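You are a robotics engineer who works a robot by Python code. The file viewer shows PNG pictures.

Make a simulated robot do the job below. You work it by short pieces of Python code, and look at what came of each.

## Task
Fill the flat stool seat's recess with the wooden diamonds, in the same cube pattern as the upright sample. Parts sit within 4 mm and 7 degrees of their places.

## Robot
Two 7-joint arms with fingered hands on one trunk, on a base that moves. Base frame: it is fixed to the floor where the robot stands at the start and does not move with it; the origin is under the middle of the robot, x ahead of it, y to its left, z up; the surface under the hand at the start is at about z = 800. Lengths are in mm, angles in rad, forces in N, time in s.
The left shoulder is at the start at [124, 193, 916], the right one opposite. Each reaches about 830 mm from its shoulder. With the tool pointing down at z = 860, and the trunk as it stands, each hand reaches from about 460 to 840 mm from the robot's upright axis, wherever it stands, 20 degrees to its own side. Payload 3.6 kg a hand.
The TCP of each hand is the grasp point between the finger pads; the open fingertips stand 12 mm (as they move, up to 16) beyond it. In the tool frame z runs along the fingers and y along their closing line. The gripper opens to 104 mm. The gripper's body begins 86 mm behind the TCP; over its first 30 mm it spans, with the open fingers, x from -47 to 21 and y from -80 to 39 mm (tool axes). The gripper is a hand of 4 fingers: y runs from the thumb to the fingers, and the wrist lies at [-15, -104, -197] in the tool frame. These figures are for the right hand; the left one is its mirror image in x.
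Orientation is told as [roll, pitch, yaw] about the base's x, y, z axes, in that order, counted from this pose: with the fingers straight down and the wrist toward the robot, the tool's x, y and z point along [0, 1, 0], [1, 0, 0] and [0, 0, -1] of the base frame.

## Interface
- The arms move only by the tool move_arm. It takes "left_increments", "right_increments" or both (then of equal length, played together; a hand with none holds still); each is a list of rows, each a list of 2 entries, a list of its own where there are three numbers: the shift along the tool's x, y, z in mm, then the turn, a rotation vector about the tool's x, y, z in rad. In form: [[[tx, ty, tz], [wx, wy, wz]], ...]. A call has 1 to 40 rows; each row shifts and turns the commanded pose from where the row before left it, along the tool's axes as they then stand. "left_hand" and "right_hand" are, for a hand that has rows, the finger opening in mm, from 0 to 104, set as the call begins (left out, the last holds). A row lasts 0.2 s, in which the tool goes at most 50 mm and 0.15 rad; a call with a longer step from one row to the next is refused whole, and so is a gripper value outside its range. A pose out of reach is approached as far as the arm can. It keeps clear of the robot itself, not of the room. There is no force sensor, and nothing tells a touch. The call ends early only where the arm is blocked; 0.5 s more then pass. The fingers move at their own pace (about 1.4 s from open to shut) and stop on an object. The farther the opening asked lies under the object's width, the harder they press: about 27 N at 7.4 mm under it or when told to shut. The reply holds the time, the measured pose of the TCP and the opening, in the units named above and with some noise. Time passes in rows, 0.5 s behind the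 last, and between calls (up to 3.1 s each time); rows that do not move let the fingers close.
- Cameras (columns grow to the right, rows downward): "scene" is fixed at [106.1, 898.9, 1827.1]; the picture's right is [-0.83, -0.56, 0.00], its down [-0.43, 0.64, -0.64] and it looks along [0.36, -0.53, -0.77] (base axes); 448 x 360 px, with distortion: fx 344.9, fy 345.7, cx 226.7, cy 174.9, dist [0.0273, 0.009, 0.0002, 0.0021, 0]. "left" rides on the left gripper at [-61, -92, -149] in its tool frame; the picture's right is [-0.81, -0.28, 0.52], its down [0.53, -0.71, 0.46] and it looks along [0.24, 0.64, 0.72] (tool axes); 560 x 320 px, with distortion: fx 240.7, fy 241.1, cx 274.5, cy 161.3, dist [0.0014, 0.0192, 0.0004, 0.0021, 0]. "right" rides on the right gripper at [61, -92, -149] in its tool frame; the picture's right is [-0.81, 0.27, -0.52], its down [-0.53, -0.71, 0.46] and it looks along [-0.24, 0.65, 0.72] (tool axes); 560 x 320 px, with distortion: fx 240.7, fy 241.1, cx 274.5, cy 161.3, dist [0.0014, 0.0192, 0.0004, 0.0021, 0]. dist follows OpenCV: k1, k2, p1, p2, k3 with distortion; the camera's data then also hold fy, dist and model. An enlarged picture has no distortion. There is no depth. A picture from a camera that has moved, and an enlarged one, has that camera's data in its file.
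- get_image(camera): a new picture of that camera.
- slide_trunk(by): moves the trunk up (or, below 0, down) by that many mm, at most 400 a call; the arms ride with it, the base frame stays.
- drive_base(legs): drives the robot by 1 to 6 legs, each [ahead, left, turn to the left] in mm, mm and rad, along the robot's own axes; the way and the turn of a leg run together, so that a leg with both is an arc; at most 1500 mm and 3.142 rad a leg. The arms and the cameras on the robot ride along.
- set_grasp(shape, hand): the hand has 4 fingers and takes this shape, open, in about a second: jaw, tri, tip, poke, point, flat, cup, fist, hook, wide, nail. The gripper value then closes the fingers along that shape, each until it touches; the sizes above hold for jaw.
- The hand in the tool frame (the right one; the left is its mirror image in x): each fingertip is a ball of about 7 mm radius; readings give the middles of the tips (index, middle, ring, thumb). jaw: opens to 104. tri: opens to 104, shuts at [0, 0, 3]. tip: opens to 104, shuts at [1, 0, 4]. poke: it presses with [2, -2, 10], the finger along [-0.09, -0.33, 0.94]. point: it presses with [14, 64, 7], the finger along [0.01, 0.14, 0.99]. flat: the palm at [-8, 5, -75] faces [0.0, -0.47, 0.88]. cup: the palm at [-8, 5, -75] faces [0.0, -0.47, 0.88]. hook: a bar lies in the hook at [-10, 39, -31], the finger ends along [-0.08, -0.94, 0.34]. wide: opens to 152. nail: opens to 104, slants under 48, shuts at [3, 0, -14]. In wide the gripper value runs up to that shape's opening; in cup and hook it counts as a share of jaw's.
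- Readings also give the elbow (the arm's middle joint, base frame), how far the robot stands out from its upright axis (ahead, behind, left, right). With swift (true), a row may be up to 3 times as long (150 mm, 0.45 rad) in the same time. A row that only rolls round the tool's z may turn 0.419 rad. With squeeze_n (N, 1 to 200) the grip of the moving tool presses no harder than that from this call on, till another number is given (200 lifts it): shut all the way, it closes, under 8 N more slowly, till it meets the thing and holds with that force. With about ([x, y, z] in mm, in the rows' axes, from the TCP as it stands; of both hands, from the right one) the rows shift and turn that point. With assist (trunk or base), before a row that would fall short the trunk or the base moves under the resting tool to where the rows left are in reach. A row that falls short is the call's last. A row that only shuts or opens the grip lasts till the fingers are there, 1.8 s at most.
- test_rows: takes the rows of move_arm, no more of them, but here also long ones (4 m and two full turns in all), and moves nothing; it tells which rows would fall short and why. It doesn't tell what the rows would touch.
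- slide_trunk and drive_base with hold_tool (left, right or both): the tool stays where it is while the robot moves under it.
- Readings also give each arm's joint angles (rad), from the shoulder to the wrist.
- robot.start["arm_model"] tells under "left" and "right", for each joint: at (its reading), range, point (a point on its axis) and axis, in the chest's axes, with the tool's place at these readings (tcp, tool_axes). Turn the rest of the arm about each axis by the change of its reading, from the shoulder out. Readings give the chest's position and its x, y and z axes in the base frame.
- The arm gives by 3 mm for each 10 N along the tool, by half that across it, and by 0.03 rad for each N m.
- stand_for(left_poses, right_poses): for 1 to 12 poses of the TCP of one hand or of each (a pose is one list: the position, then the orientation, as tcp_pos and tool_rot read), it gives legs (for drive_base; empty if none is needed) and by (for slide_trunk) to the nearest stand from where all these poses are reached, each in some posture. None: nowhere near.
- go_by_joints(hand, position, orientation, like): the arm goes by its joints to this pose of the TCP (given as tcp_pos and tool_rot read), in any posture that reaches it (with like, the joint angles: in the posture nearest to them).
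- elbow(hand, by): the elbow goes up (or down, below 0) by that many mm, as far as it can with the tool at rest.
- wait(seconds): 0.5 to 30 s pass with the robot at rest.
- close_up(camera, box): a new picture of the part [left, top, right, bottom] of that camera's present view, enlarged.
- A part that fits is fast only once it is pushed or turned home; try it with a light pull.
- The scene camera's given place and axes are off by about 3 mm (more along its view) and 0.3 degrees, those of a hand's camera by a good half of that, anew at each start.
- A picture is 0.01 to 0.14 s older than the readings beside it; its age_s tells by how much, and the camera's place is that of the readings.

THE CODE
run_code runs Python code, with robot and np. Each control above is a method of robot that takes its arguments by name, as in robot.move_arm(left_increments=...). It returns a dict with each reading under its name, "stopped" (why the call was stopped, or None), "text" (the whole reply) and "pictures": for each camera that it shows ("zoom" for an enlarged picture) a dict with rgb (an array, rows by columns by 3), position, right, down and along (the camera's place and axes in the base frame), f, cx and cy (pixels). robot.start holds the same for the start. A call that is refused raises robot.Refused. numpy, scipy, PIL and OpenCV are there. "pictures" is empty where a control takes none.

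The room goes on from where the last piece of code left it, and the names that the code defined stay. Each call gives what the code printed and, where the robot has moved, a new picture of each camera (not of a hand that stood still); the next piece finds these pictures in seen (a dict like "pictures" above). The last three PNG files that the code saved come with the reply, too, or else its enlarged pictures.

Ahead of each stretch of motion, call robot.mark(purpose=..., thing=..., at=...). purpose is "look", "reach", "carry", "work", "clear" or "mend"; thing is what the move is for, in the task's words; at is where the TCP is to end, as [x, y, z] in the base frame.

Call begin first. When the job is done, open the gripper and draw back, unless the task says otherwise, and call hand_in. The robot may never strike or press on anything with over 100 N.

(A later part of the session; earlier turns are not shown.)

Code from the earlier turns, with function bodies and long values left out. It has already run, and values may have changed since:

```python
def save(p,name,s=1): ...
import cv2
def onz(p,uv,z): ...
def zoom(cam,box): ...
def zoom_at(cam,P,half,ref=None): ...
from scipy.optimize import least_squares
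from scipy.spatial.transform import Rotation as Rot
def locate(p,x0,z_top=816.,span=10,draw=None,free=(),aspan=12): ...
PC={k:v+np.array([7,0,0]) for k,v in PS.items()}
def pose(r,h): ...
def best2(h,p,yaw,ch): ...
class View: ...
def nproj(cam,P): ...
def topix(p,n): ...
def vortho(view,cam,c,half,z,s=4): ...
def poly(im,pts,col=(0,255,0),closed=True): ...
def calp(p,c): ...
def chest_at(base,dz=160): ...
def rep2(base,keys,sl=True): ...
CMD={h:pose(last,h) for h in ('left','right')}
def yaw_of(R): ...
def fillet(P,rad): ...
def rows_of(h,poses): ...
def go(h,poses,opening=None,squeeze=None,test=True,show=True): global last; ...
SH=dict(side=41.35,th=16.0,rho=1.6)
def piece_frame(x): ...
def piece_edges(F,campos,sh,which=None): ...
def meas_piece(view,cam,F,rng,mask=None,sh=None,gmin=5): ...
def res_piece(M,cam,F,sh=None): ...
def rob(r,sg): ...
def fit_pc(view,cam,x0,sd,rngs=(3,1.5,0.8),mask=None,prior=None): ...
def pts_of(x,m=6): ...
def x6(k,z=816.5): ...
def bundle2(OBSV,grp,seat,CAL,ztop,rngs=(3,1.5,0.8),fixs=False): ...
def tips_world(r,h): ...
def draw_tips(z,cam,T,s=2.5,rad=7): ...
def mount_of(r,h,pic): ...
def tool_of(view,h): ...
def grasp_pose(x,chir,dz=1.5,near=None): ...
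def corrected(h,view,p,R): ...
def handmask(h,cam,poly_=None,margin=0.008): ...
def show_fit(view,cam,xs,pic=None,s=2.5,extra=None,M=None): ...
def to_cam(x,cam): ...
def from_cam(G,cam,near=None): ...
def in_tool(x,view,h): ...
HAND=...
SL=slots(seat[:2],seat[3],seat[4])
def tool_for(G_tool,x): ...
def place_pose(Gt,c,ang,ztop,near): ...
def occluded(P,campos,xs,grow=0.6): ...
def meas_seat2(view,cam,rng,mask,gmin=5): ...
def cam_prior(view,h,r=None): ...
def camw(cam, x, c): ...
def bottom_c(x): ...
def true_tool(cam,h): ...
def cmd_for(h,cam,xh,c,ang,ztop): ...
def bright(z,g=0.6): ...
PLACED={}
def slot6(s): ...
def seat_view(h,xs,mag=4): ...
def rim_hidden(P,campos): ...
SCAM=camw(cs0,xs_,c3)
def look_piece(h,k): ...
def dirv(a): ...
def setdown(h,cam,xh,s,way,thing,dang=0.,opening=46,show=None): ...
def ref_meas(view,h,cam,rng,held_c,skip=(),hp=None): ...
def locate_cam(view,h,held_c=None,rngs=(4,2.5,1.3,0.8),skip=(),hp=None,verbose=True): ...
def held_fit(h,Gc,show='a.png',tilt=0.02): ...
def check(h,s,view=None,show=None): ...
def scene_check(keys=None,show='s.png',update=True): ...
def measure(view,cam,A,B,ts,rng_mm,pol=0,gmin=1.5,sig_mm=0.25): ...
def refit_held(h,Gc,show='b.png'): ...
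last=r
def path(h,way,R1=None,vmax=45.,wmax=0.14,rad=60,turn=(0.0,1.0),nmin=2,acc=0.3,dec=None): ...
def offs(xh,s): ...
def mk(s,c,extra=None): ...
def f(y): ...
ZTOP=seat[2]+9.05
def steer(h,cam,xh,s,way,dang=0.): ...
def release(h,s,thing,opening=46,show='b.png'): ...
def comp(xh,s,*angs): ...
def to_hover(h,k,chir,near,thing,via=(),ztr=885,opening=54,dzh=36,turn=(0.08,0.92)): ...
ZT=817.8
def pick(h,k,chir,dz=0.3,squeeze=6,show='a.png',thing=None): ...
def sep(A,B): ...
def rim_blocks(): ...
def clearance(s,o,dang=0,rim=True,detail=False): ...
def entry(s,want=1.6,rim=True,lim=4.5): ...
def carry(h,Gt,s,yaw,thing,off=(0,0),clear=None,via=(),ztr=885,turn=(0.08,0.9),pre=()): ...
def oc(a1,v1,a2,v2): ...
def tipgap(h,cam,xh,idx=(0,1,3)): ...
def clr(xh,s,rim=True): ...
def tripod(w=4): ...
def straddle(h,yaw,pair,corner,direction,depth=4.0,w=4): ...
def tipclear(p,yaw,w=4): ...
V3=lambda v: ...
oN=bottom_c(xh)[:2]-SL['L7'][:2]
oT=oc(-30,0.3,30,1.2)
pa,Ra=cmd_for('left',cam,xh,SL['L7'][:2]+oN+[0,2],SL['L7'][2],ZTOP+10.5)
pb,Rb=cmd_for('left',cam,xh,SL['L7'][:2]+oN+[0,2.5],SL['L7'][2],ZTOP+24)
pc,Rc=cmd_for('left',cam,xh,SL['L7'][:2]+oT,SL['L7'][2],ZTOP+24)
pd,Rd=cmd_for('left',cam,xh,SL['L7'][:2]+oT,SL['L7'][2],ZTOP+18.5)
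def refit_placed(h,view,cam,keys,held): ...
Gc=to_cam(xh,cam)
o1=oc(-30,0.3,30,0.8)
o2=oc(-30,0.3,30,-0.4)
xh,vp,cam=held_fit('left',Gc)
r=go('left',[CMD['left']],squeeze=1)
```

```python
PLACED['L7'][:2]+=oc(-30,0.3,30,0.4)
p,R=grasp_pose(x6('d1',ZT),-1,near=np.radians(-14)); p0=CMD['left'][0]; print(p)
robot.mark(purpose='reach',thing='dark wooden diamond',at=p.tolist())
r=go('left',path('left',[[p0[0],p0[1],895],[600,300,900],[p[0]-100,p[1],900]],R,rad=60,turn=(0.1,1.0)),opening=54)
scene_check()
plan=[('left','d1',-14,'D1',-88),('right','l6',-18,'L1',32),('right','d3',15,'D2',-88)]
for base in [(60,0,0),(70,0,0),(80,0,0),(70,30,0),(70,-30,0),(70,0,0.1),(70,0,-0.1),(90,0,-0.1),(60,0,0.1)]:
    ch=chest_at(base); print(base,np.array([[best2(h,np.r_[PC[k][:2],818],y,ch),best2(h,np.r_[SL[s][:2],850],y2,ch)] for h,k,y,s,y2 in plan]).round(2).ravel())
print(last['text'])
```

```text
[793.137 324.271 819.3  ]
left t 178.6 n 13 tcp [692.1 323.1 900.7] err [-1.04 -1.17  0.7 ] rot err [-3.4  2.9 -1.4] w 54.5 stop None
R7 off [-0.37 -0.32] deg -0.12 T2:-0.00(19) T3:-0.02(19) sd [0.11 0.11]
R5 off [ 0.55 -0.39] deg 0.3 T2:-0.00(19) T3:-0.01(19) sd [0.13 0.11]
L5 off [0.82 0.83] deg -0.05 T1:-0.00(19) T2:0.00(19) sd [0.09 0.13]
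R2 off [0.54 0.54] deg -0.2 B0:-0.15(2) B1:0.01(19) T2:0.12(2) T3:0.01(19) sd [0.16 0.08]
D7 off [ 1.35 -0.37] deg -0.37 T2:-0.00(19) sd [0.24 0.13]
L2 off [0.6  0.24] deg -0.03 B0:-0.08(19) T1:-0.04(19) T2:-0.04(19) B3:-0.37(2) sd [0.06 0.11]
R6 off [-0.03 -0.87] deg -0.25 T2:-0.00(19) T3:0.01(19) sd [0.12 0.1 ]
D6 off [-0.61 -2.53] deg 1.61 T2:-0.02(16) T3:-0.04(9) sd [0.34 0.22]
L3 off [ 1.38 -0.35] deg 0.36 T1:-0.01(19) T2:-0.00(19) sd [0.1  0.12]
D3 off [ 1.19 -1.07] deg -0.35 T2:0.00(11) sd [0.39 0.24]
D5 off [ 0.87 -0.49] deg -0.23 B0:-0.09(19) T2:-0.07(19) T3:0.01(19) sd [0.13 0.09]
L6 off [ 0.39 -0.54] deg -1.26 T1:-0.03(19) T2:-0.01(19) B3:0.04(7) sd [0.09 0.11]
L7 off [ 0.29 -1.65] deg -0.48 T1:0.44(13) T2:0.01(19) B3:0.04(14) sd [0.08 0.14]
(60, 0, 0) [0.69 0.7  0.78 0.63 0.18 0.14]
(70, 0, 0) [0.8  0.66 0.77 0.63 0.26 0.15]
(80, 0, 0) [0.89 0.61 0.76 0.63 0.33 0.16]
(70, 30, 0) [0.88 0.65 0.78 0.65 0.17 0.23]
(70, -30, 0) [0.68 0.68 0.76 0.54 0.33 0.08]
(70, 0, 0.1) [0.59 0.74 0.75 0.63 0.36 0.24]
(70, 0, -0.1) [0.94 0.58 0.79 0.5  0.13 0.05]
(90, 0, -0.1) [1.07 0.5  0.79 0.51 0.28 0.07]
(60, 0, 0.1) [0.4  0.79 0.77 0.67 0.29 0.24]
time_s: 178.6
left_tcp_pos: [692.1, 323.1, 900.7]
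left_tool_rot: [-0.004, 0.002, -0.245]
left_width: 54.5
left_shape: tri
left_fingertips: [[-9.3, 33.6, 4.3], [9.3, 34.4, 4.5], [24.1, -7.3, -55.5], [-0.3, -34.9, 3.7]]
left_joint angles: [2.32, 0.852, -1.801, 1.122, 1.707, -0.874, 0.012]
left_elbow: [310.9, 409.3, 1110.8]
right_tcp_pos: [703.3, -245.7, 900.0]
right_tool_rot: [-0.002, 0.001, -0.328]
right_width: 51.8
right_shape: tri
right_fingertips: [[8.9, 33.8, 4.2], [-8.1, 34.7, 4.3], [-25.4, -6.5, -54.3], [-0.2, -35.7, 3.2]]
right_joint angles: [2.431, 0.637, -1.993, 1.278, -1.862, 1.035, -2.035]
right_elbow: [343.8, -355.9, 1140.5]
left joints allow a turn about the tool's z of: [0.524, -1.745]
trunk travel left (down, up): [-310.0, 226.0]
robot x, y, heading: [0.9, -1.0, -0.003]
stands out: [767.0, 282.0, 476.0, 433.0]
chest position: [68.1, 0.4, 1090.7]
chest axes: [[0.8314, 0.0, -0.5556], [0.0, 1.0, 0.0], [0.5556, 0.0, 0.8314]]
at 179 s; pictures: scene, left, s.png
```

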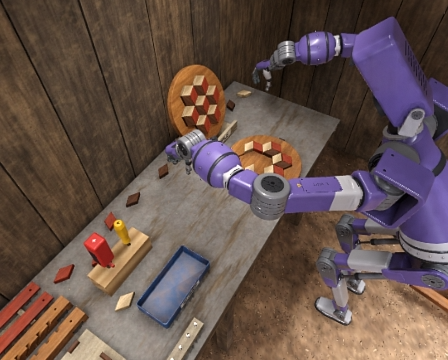

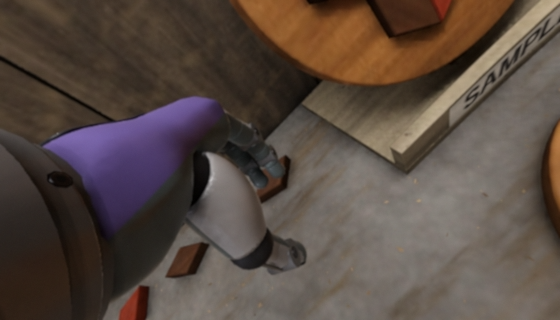

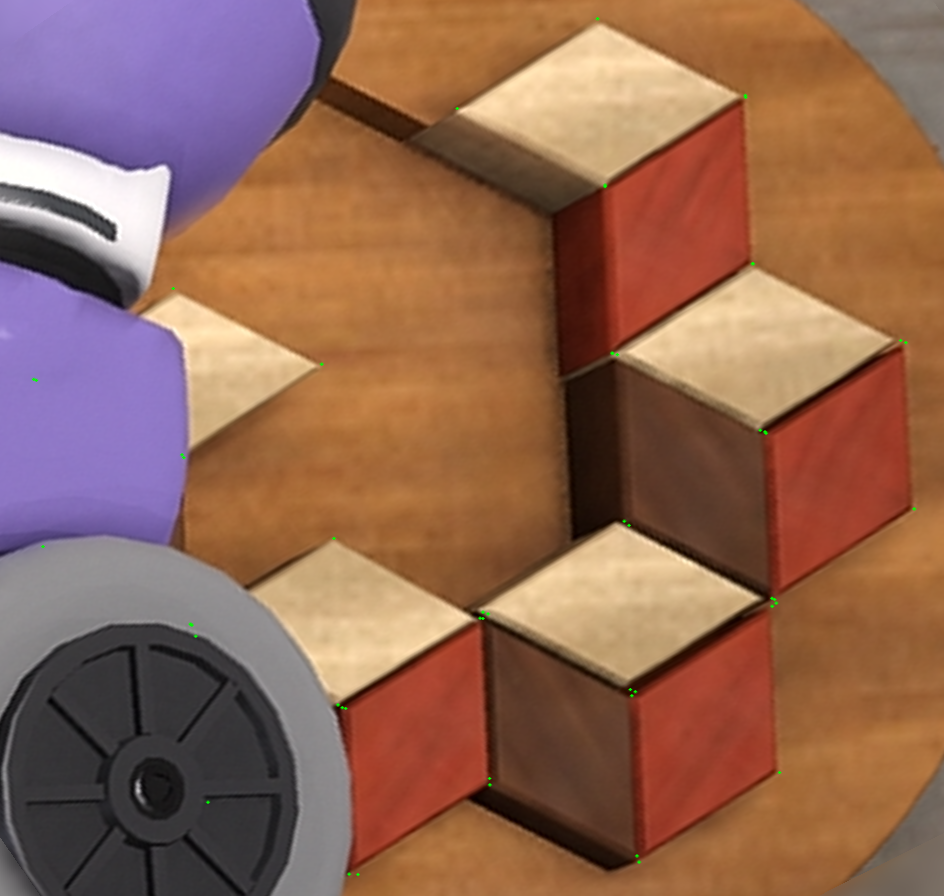

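```python
def setp(s,dx,dy,deg): PLACED[s]=slot6(s)+[dx,dy,0,np.radians(deg),0,0]
setp('D6',-0.53,-0.04,0.16); setp('D3',1.34,-1.16,-0.6); setp('L6',0.3,-0.25,-0.8); setp('D7',-0.2,-0.55,-0.25); setp('L7',0.6,0.1,-0.3)
def drive(legs,**kw):
    global last
    b0=np.array(last['robot x, y, heading']); r=robot.drive_base(legs=legs,**kw); last=r; b1=np.array(r['robot x, y, heading'])
    Rz=Rot.from_euler('z',b1[2]-b0[2]).as_matrix()
    for h in CMD:
        p,R=CMD[h]; CMD[h]=(np.r_[b1[:2],0]+Rz@(p-np.r_[b0[:2],0]),Rz@R); pm,Rm=pose(r,h)
        print(h,pm,'err',(pm-CMD[h][0]).round(1),(Rot.from_matrix(Rm@CMD[h][1].T).as_rotvec()*1000).round(1))
    print('base',b1,'t',r['time_s'],r['stopped']); return r
robot.mark(purpose='reach',thing='dark wooden diamond',at=[793,324,819])
r=drive([[75,0,0]])
```

```text
left [769.1 323.9 901. ] err [ 3.4 -4.3  1. ] [-1.5  2.4 -2.4]
right [ 779.2 -246.8  900.8] err [ 2.5 -4.3  0.8] [-0.9  3.5 -3.4]
base [73.8    2.2   -0.002] t 179.9 None
at 180 s; pictures: scene, right, left
```

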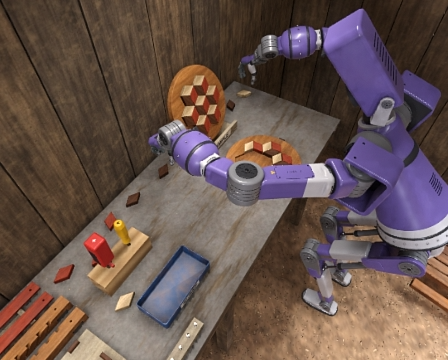

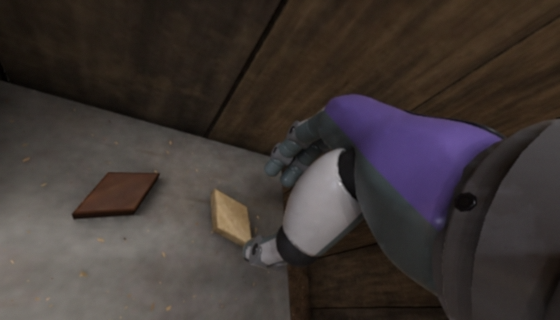

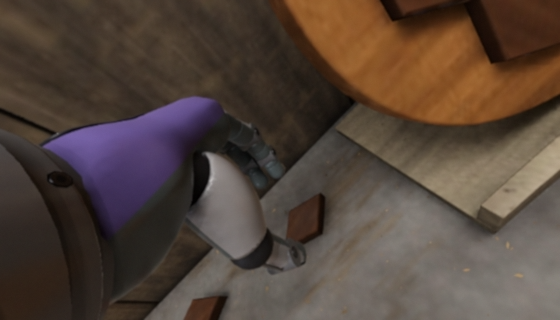

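```python
CMD['left']=(np.array([770.1,325.0,900.]),Rot.from_euler('z',-0.001).as_matrix()@CMD['left'][1]); CMD['right']=(np.array([779.3,-247.2,900.]),Rot.from_euler('z',-0.002).as_matrix()@CMD['right'][1])
def short_hover(h,k,chir,near,dzh=36):
    p,R=grasp_pose(x6(k,ZT),chir,near=np.radians(near))
    robot.mark(purpose='reach',thing={'r':'red','d':'dark','l':'light'}[k[0]]+' wooden diamond',at=p.tolist())
    return go(h,path(h,[[p[0],p[1],ZT+dzh+22],[p[0],p[1],ZT+dzh]],R,rad=25,vmax=25,nmin=4),opening=54)
short_hover('left','d1',-1,-14)
Gt,Gc=pick('left','d1',-1,dz=1.0,show='b.png')
o=entry('D1',1.6)
carry('left',Gt,'D1',-88,'dark wooden diamond',off=o,clear=ZTOP+SH['th']+2.5,via=[[660,300,890]],turn=(0.15,0.92))
xh,vp,cam=held_fit('left',Gc); comp(xh,'D1',150,90); clr(xh,'D1'); print(tipgap('left',cam,xh))
```

```text
left t 181.2 n 4 tcp [791.9 321.7 855.4] err [-1.24 -2.57  1.6 ] rot err [-1.9  0.5 -1.4] w 54.5 stop None
d1 seen [794.93 329.   816.59] -73.51 vs map [0.7 0.4] {'T0': '19/19', 'V0': '4/4', 'T1': '7/7', 'B2': '6/6', 'B3': '19/19'}
left t 182.4 n 4 tcp [793.7 324.4 817.6] err [-0.95 -2.36  1.14] rot err [ 0.   0.  -3.3] w 54.5 stop None
left t 184.1 n 1 tcp [793.5 324.5 817.5] err [-1.15 -2.26  1.04] rot err [ 0.   0.  -3.3] w 30.0 stop None
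[[-9.2, 21.9, 3.8], [8.0, 21.9, 4.3], [25.3, -7.0, -60.5], [0.5, -24.5, 3.0]]
held [795.18 329.68 816.77] -73.6 {'T0': '18/18', 'V0': '4/4', 'B3': '19/19'} in tool [5.68 0.55 0.52]
entry [ 1. -4.] {'L3': 1.6, 'rim': 1.84}
left t 188.0 n 17 tcp [539.5 135.8 852.3] err [-2.01 -0.25  0.8 ] rot err [ 3.  -0.9  1.1] w 0.0 stop None
[[-8.1, 2.8, 4.1], [9.3, 3.3, 2.4], [25.6, -7.1, -58.5], [-0.1, -4.7, 3.0]] [2.168, 1.028, -1.677, 1.92, 1.979, -0.977, -0.785]
cam corr [ 0.34 -0.43  1.41] [ 1.4 -1.4 -0.7] sd [0.08 0.08 0.23] n 556 inl 433
   T4:0.1 T5:-0.1 | R7.T2:0.0 R7.T3:0.0 R5.T2:-0.2 R5.T3:0.0 L5.T1:0.2 L5.T2:-0.0 R2.B1:0.2 R2.T2:0.1 R2.T3:0.1 D7.T2:0.1 D7.T3:0.0 R6.T2:-0.3 R6.T3:0.1 D6.T1:0.1 D6.T2:-0.0 D6.T3:0.1 L3.T1:0.4 L3.T3:-0.4 D3.B1:0.3 D3.T2:-0.1 D3.T3:0.6 D5.B0:0.0 D5.T2:0.0 D5.T3:-0.1 L6.B0:-0.5 L6.T1:0.2 L6.T2:0.2 L6.B3:0.4 L7.T1:-0.8 L7.T2:0.4 L7.B3:0.7
held [543.24 132.98 852.75] -147.21 slip [-2.55 -2.35  0.09] [ 0.1  -0.27  0.4 ] {'T0': '2/5', 'B3': '16/16'} sd [0.2  0.38 0.39]
along {150: 0.9, 90: -4.34} deg 0.15 top over tops 18.17 tilt [-0.   0.3]
clear {'L3': -1.96}
[10.727  8.967  9.572]
at 188 s; pictures: scene, left, b.png, a.png
```

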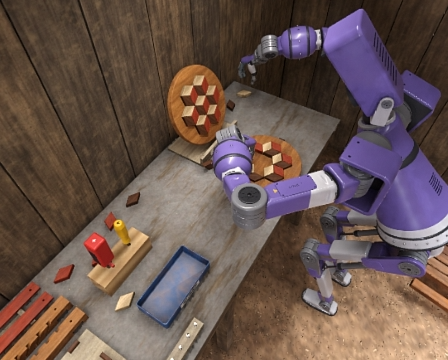

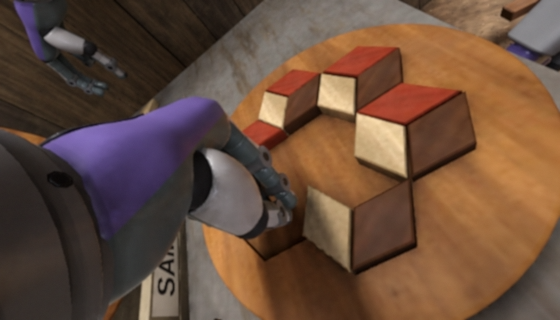

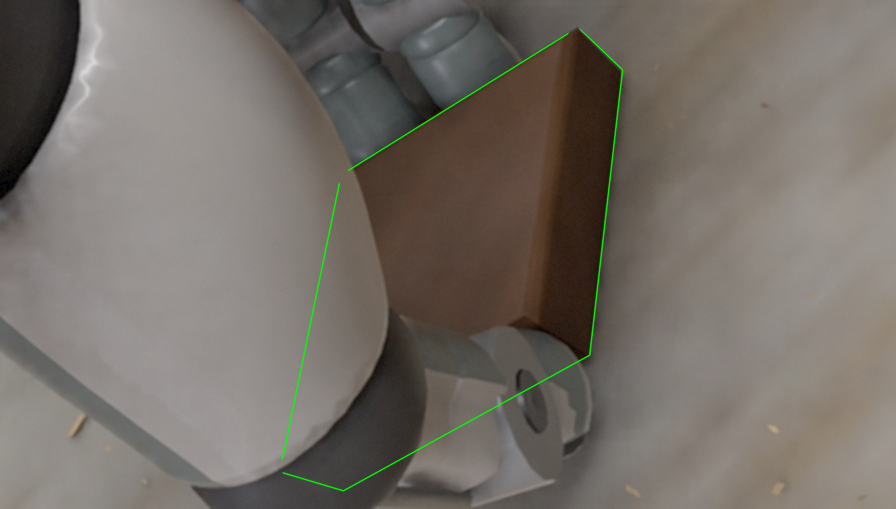

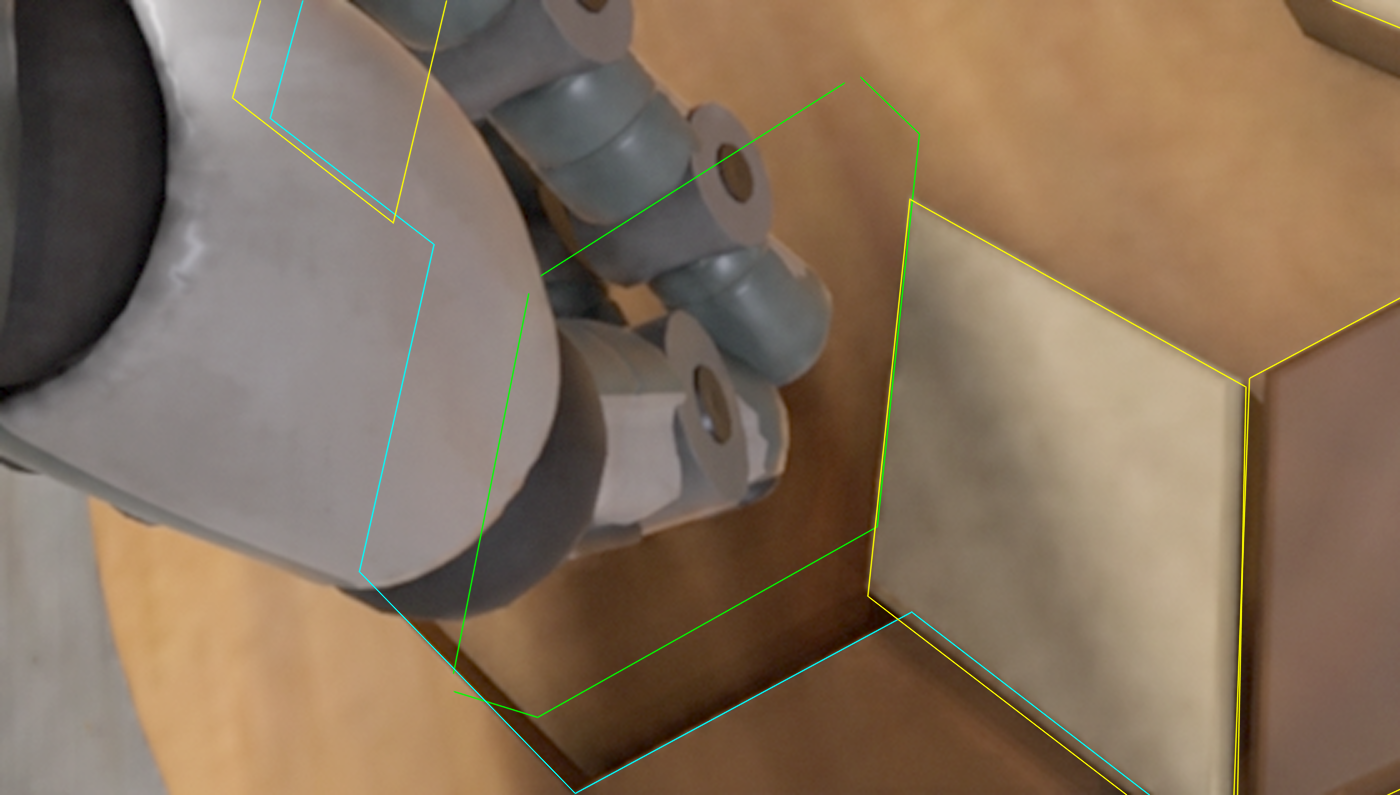

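```python
sc=seen['scene']
z=zoom('scene',[120,130,220,210]); save(z,'a.png',2.5)
z=calp(zoom_at('scene',[795,329,810],37,sc),'scene'); im=z['rgb'].copy()
X,s,med,inl=locate(z,PC['d1'],z_top=818,span=21,aspan=30,draw=im); print(X[:2],np.degrees(X[2]),s,inl,PC['d1']); save(im,'b.png',2)
print(last['text'])
```

```text
[814.549 312.512] -62.54500531534222 1.0381269591804252 1.0 [794.223 328.638  -1.291]
time_s: 188.0
left_tcp_pos: [539.5, 135.8, 852.3]
left_tool_rot: [0.001, 0.003, -1.523]
left_width: 0.0
left_shape: tri
left_fingertips: [[-8.1, 2.8, 4.1], [9.3, 3.3, 2.4], [25.6, -7.1, -58.5], [-0.1, -4.7, 3.0]]
left_joint angles: [2.168, 1.028, -1.677, 1.92, 1.979, -0.977, -0.785]
left_elbow: [345.8, 444.6, 1079.5]
right_tcp_pos: [779.1, -246.9, 901.2]
right_tool_rot: [-0.002, 0.001, -0.328]
right_width: 51.8
right_shape: tri
right_fingertips: [[8.9, 33.8, 4.2], [-8.1, 34.7, 4.3], [-25.4, -6.5, -54.3], [-0.2, -35.7, 3.2]]
right_joint angles: [2.433, 0.639, -1.993, 1.278, -1.861, 1.035, -2.035]
right_elbow: [423.5, -357.2, 1140.0]
left joints allow a turn about the tool's z of: [2.618, -3.142]
trunk travel left (down, up): [-310.0, 226.0]
robot x, y, heading: [74.2, 2.2, -0.002]
stands out: [767.0, 282.0, 513.0, 433.0]
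chest position: [144.1, -1.2, 1091.2]
chest axes: [[0.8312, 0.0, -0.5559], [0.0, 1.0, 0.0], [0.5559, 0.0, 0.8312]]
at 188 s; pictures: a.png, b.png
```

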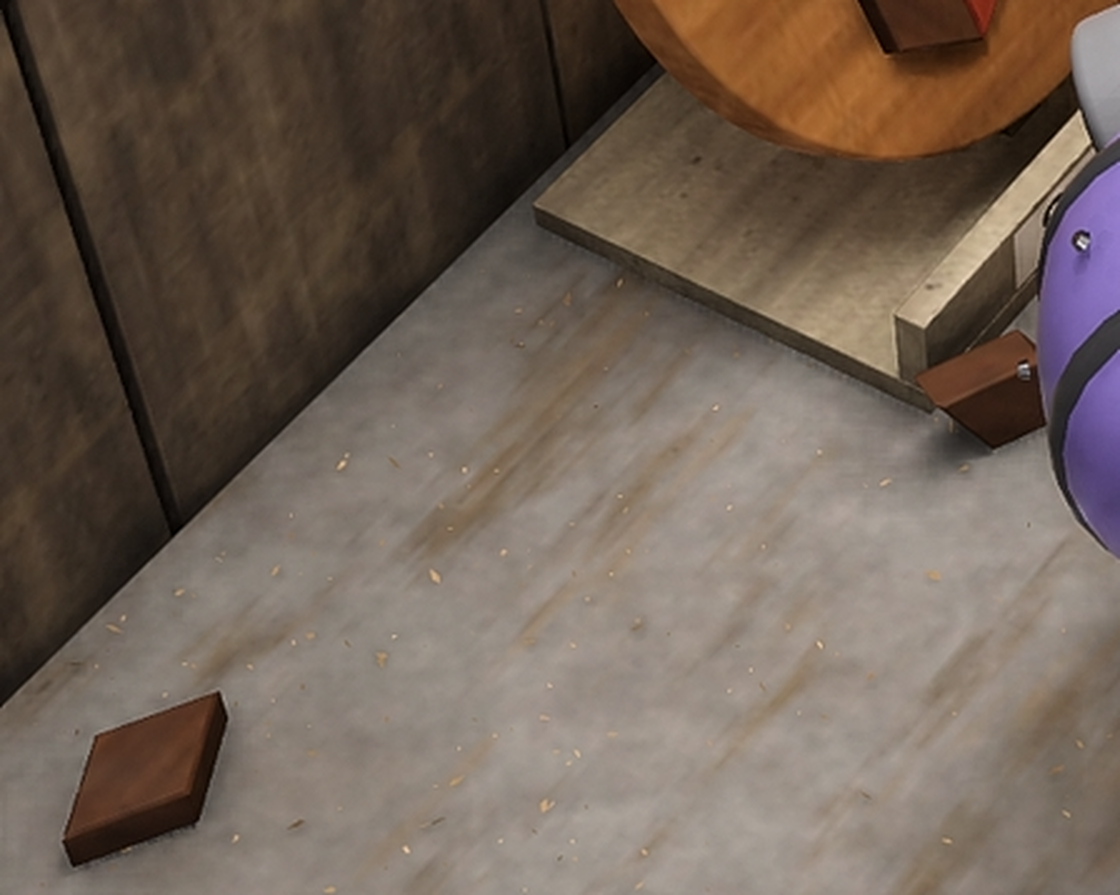

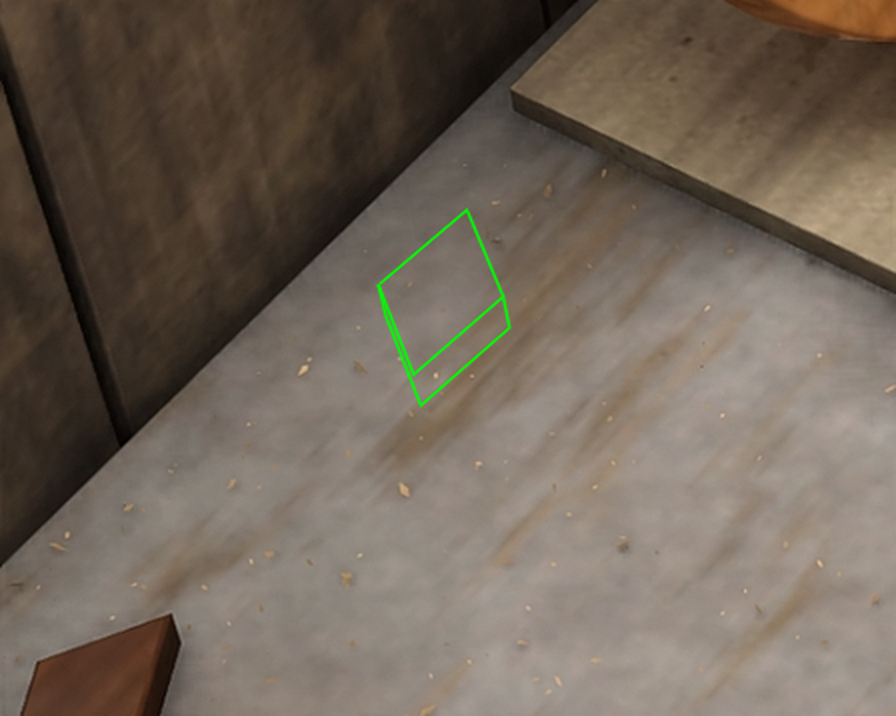

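```python
import inspect
ps=robot.get_image(camera='scene')['pictures']['scene']
pl=robot.get_image(camera='left')['pictures']['left']
pr=robot.get_image(camera='right')['pictures']['right']
save(cv2.resize(ps['rgb'],None,fx=2.5,fy=2.5,interpolation=cv2.INTER_CUBIC),'s.png')
save(cv2.resize(bright(pl),None,fx=2,fy=2,interpolation=cv2.INTER_CUBIC),'a.png')
save(cv2.resize(bright(pr),None,fx=2,fy=2,interpolation=cv2.INTER_CUBIC),'b.png')
```

```text
at 188 s; pictures: s.png, a.png, b.png
```

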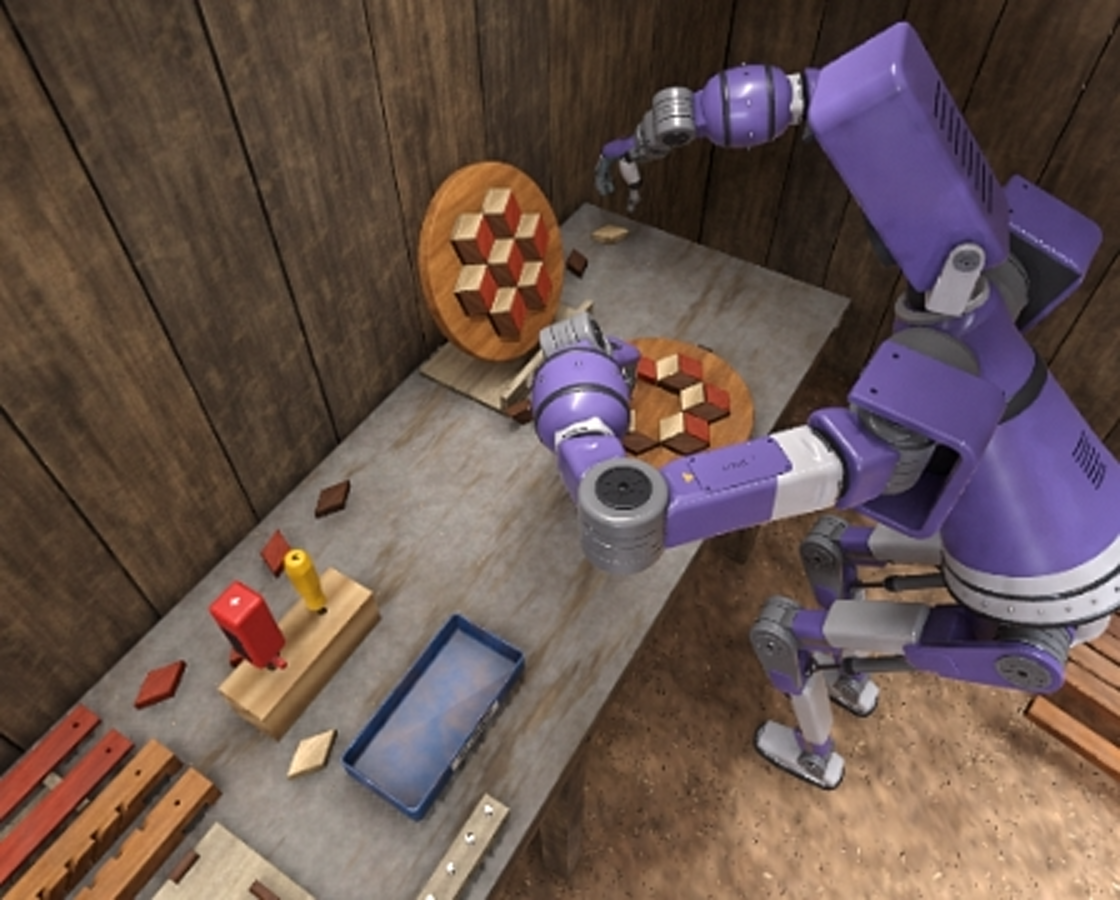

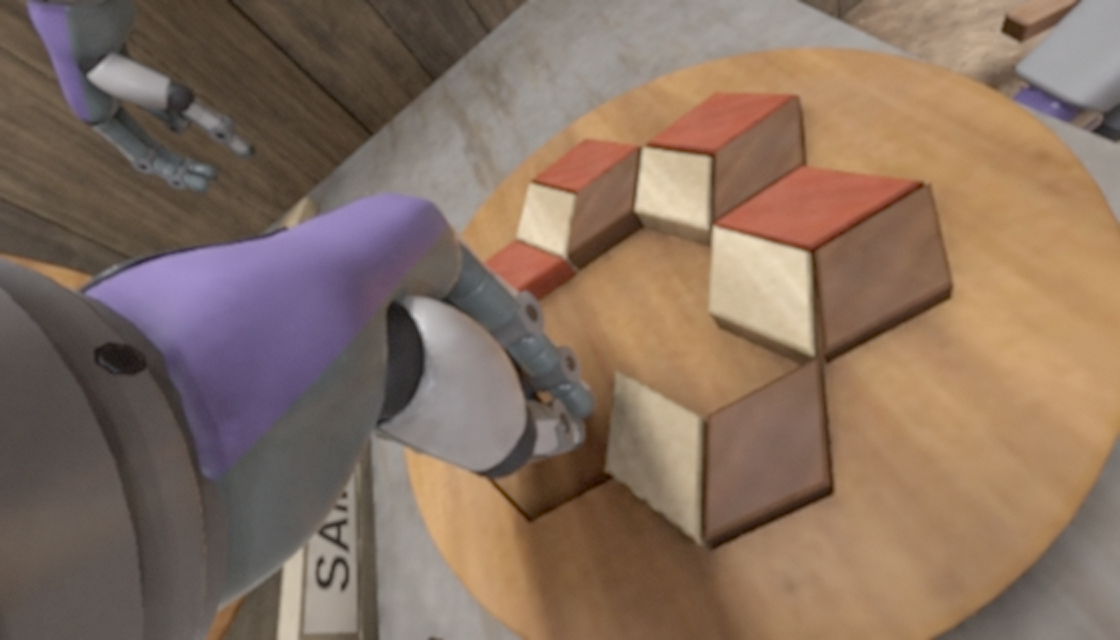

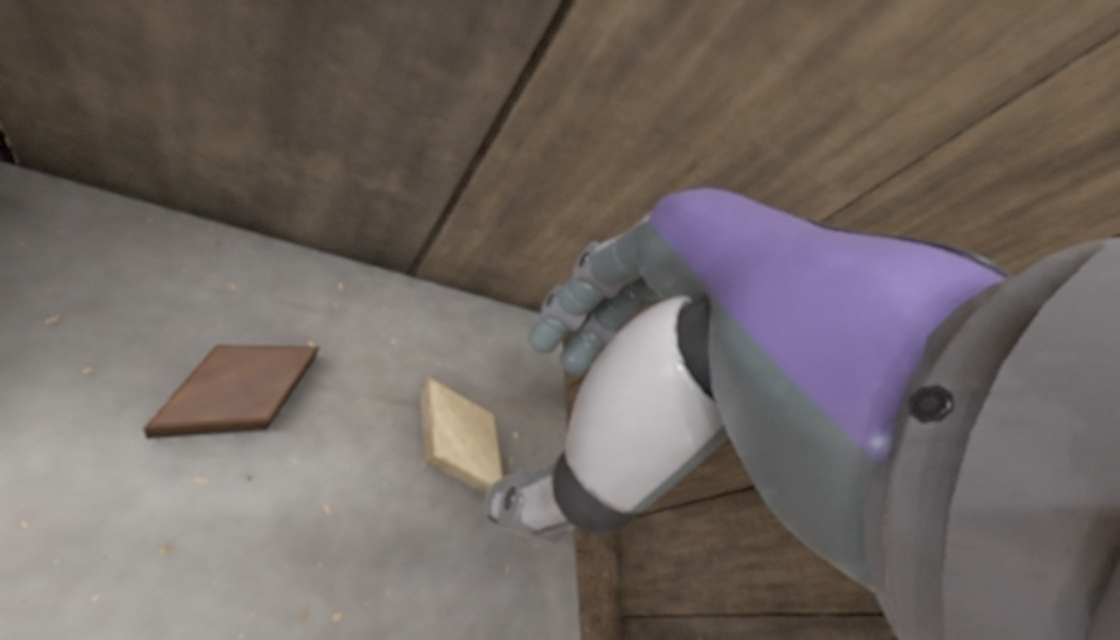

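```python
z=zoom('scene',[178,140,252.7,200]); save(bright(z),'s.png',2.5)
print(z['rgb'].shape,z['f'])
z2=zoom('left',[170,270,263,320]); save(bright(z2),'a.png',2)
```

```text
(358, 448, 3) 2065.5
at 188 s; pictures: s.png, a.png
```

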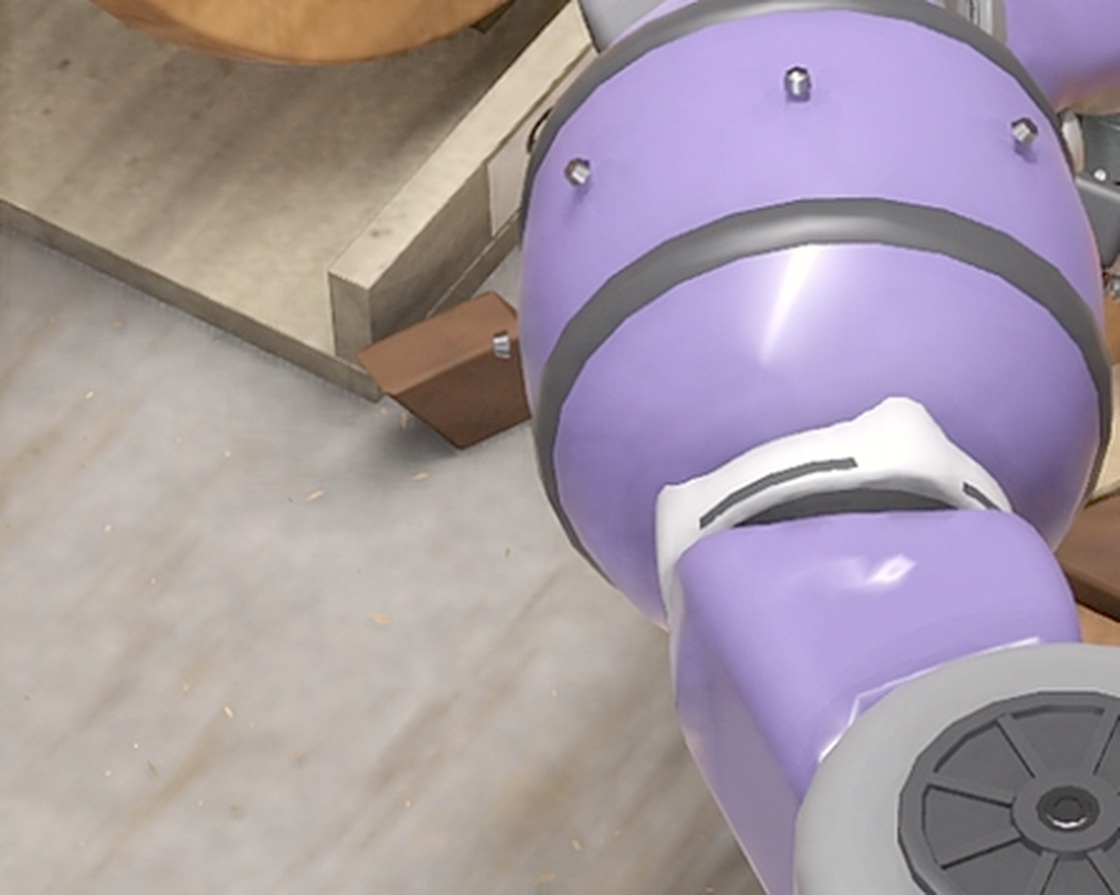

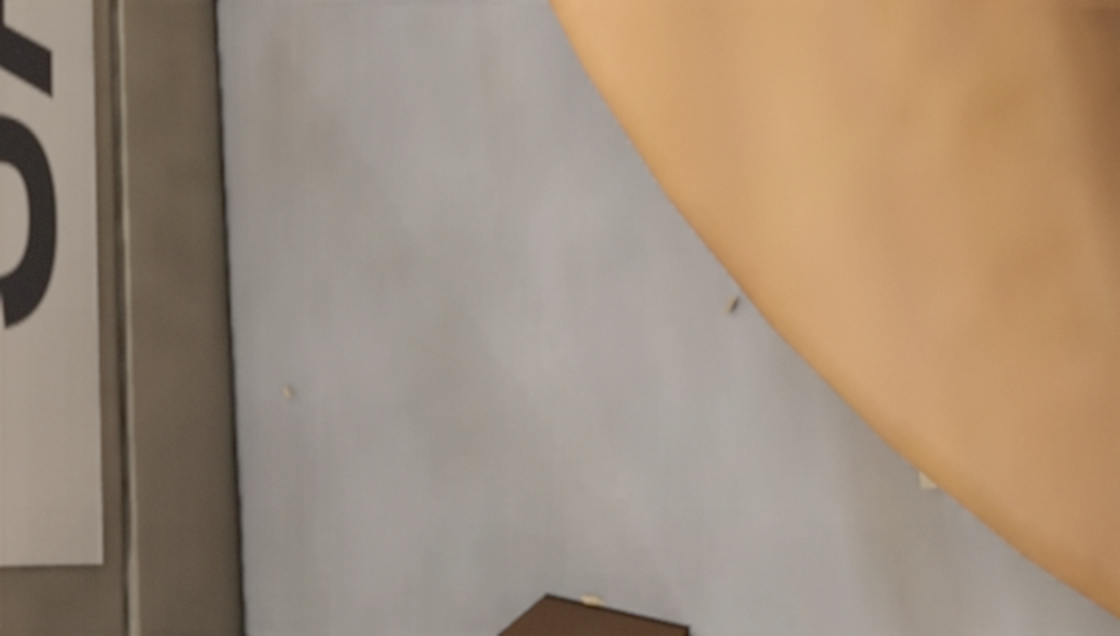

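```python
zc=dict(z,position=SCAM[0],right=SCAM[1][:,0],down=SCAM[1][:,1],along=SCAM[1][:,2])
f=lambda u,v,zz:onz(zc,np.array([(u+.5)/2.5-.5,(v+.5)/2.5-.5]),zz).round(1)
ZS=801.6+36.05
print(f(358,355,ZS),f(493,292,ZS),f(385,395,ZS),'bottom',f(463,448,801.6),f(530,417,801.6))
print('stand corner',f(378,401,801.6),f(0,226,801.6),'lip',f(330,271,846),f(368,290,846))
zl=calp(z2,'left'); g=lambda u,v,zz:onz(zl,np.array([(u+.5)/2-.5,(v+.5)/2-.5]),zz).round(1)
print(z2['rgb'].shape,g(548,595,801.6),g(690,627,801.6),g(498,635,801.6),'stand edge',g(218,0,801.6),g(245,635,801.6))
print(last['left_joint angles'],last['left_elbow'] if 'left_elbow' in last else last.keys())
z3_=zoom('scene',[196,152,226,176]); save(bright(z3_),'s.png',2.5)
```

```text
[678.7 232.9 837.6] [663.1 195.9 837.6] [664.8 239.9 837.6] bottom [657.5 218.9 801.6] [649.4 200.3 801.6]
stand corner [685.6 218.4 801.6] [807.6 226.  801.6] lip [697.1 219.6 846. ] [685.1 219.4 846. ]
(318, 560, 3) [652.9 177.  801.6] [639.7 182.8 801.6] [658.2 178.2 801.6] stand edge [686.8 119.7 801.6] [684.7 170.9 801.6]
[2.168, 1.028, -1.677, 1.92, 1.979, -0.977, -0.785] [345.8, 444.6, 1079.5]
at 188 s; pictures: s.png
```

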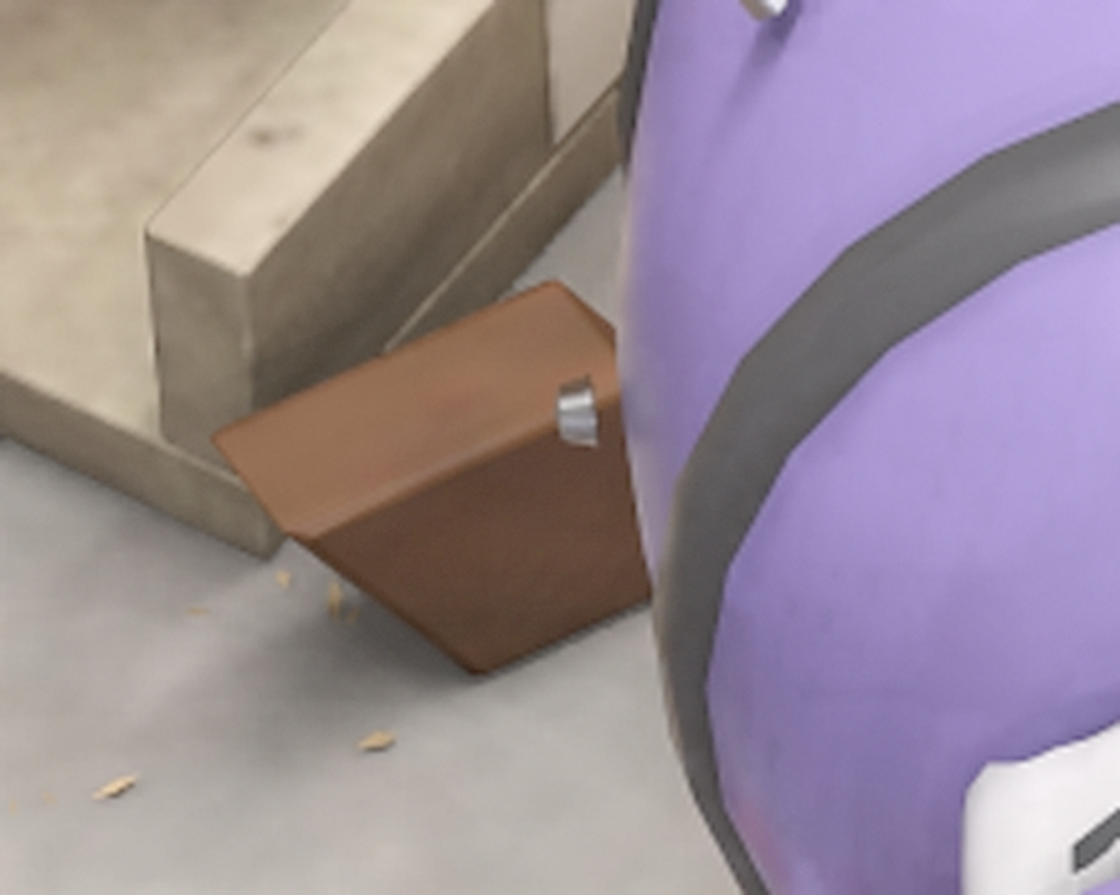

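```python
print(last['left_fingertips'],last['right_fingertips'])
print(last['text'])
def stand_frame(q):
    a=q[2]; u=np.array([np.cos(a),np.sin(a),0]); n=np.array([-np.sin(a),np.cos(a),0]); up=np.array([0,0,1.])
    L=np.cos(np.pi/6)*u+np.sin(np.pi/6)*up
    c=np.array([q[0],q[1],801.6+18.03+(q[3] if len(q)>3 else 0)])
    return c+n*8.1,np.c_[L,np.cross(n,L),n],c,u,n
q=np.array([659.4,207.9,np.radians(67),0])
vs=View([z3_,z,ps])
def fit_stand(views,q,sd=(5,5,.2,1),rngs=(2.5,1.2,0.7)):
    q0=q.copy()
    for rng in rngs:
        Ms=[meas_piece(v,c,stand_frame(q)[:2],rng,m) for v,c,m in views]
        f=lambda y:np.concatenate([rob(res_piece(M,c,stand_frame(y)[:2]),max(.1,rng/6)) for M,(v,c,m) in zip(Ms,views)]+[(y-q0)/np.array(sd)])
        q=least_squares(f,q,x_scale=[1,1,.03,1]).x
    for M,(v,c,m) in zip(Ms,views): print([(m_[0],len(m_[1]),np.median(res_piece([m_],c,stand_frame(q)[:2])).round(2)) for m_ in M])
    return q
msk=lambda P:topix(z3_,nproj(SCAM,P))[:,0]<240
q=fit_stand([(vs,SCAM,msk)],q); print(q,np.degrees(q[2]))
def show_stand(zz,cam,q,s=2.5):
    im=cv2.resize(bright(zz),None,fx=s,fy=s,interpolation=cv2.INTER_CUBIC); px=lambda P:(topix(zz,nproj(cam,np.array(P)))+.5)*s-.5
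    for k,(A,B) in piece_edges(stand_frame(q)[:2],cam[0],SH).items(): poly(im,px([A,B]),closed=False)
    return im
save(show_stand(z3_,SCAM,q),'s.png'); save(show_stand(z2,(zl['position'],np.c_[zl['right'],zl['down'],zl['along']]),q,2),'a.png')
```

```text
[[-8.1, 2.8, 4.1], [9.3, 3.3, 2.4], [25.6, -7.1, -58.5], [-0.1, -4.7, 3.0]] [[8.9, 33.8, 4.2], [-8.1, 34.7, 4.3], [-25.4, -6.5, -54.3], [-0.2, -35.7, 3.2]]
time_s: 188.0
left_tcp_pos: [539.5, 135.8, 852.3]
left_tool_rot: [0.001, 0.003, -1.523]
left_width: 0.0
left_shape: tri
left_fingertips: [[-8.1, 2.8, 4.1], [9.3, 3.3, 2.4], [25.6, -7.1, -58.5], [-0.1, -4.7, 3.0]]
left_joint angles: [2.168, 1.028, -1.677, 1.92, 1.979, -0.977, -0.785]
left_elbow: [345.8, 444.6, 1079.5]
right_tcp_pos: [779.1, -246.9, 901.2]
right_tool_rot: [-0.002, 0.001, -0.328]
right_width: 51.8
right_shape: tri
right_fingertips: [[8.9, 33.8, 4.2], [-8.1, 34.7, 4.3], [-25.4, -6.5, -54.3], [-0.2, -35.7, 3.2]]
right_joint angles: [2.433, 0.639, -1.993, 1.278, -1.861, 1.035, -2.035]
right_elbow: [423.5, -357.2, 1140.0]
left joints allow a turn about the tool's z of: [2.618, -3.142]
trunk travel left (down, up): [-310.0, 226.0]
robot x, y, heading: [74.2, 2.2, -0.002]
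stands out: [767.0, 282.0, 513.0, 433.0]
chest position: [144.1, -1.2, 1091.2]
chest axes: [[0.8312, 0.0, -0.5559], [0.0, 1.0, 0.0], [0.5559, 0.0, 0.8312]]
[(('T', 0), 19, np.float64(-0.1)), (('V', 0), 4, np.float64(-0.11)), (('T', 1), 7, np.float64(0.38)), (('B', 2), 4, np.float64(-0.36)), (('B', 3), 19, np.float64(0.01))]
[660.039 207.743   1.159   0.083] 66.43130004620174
at 188 s; pictures: s.png, a.png
```

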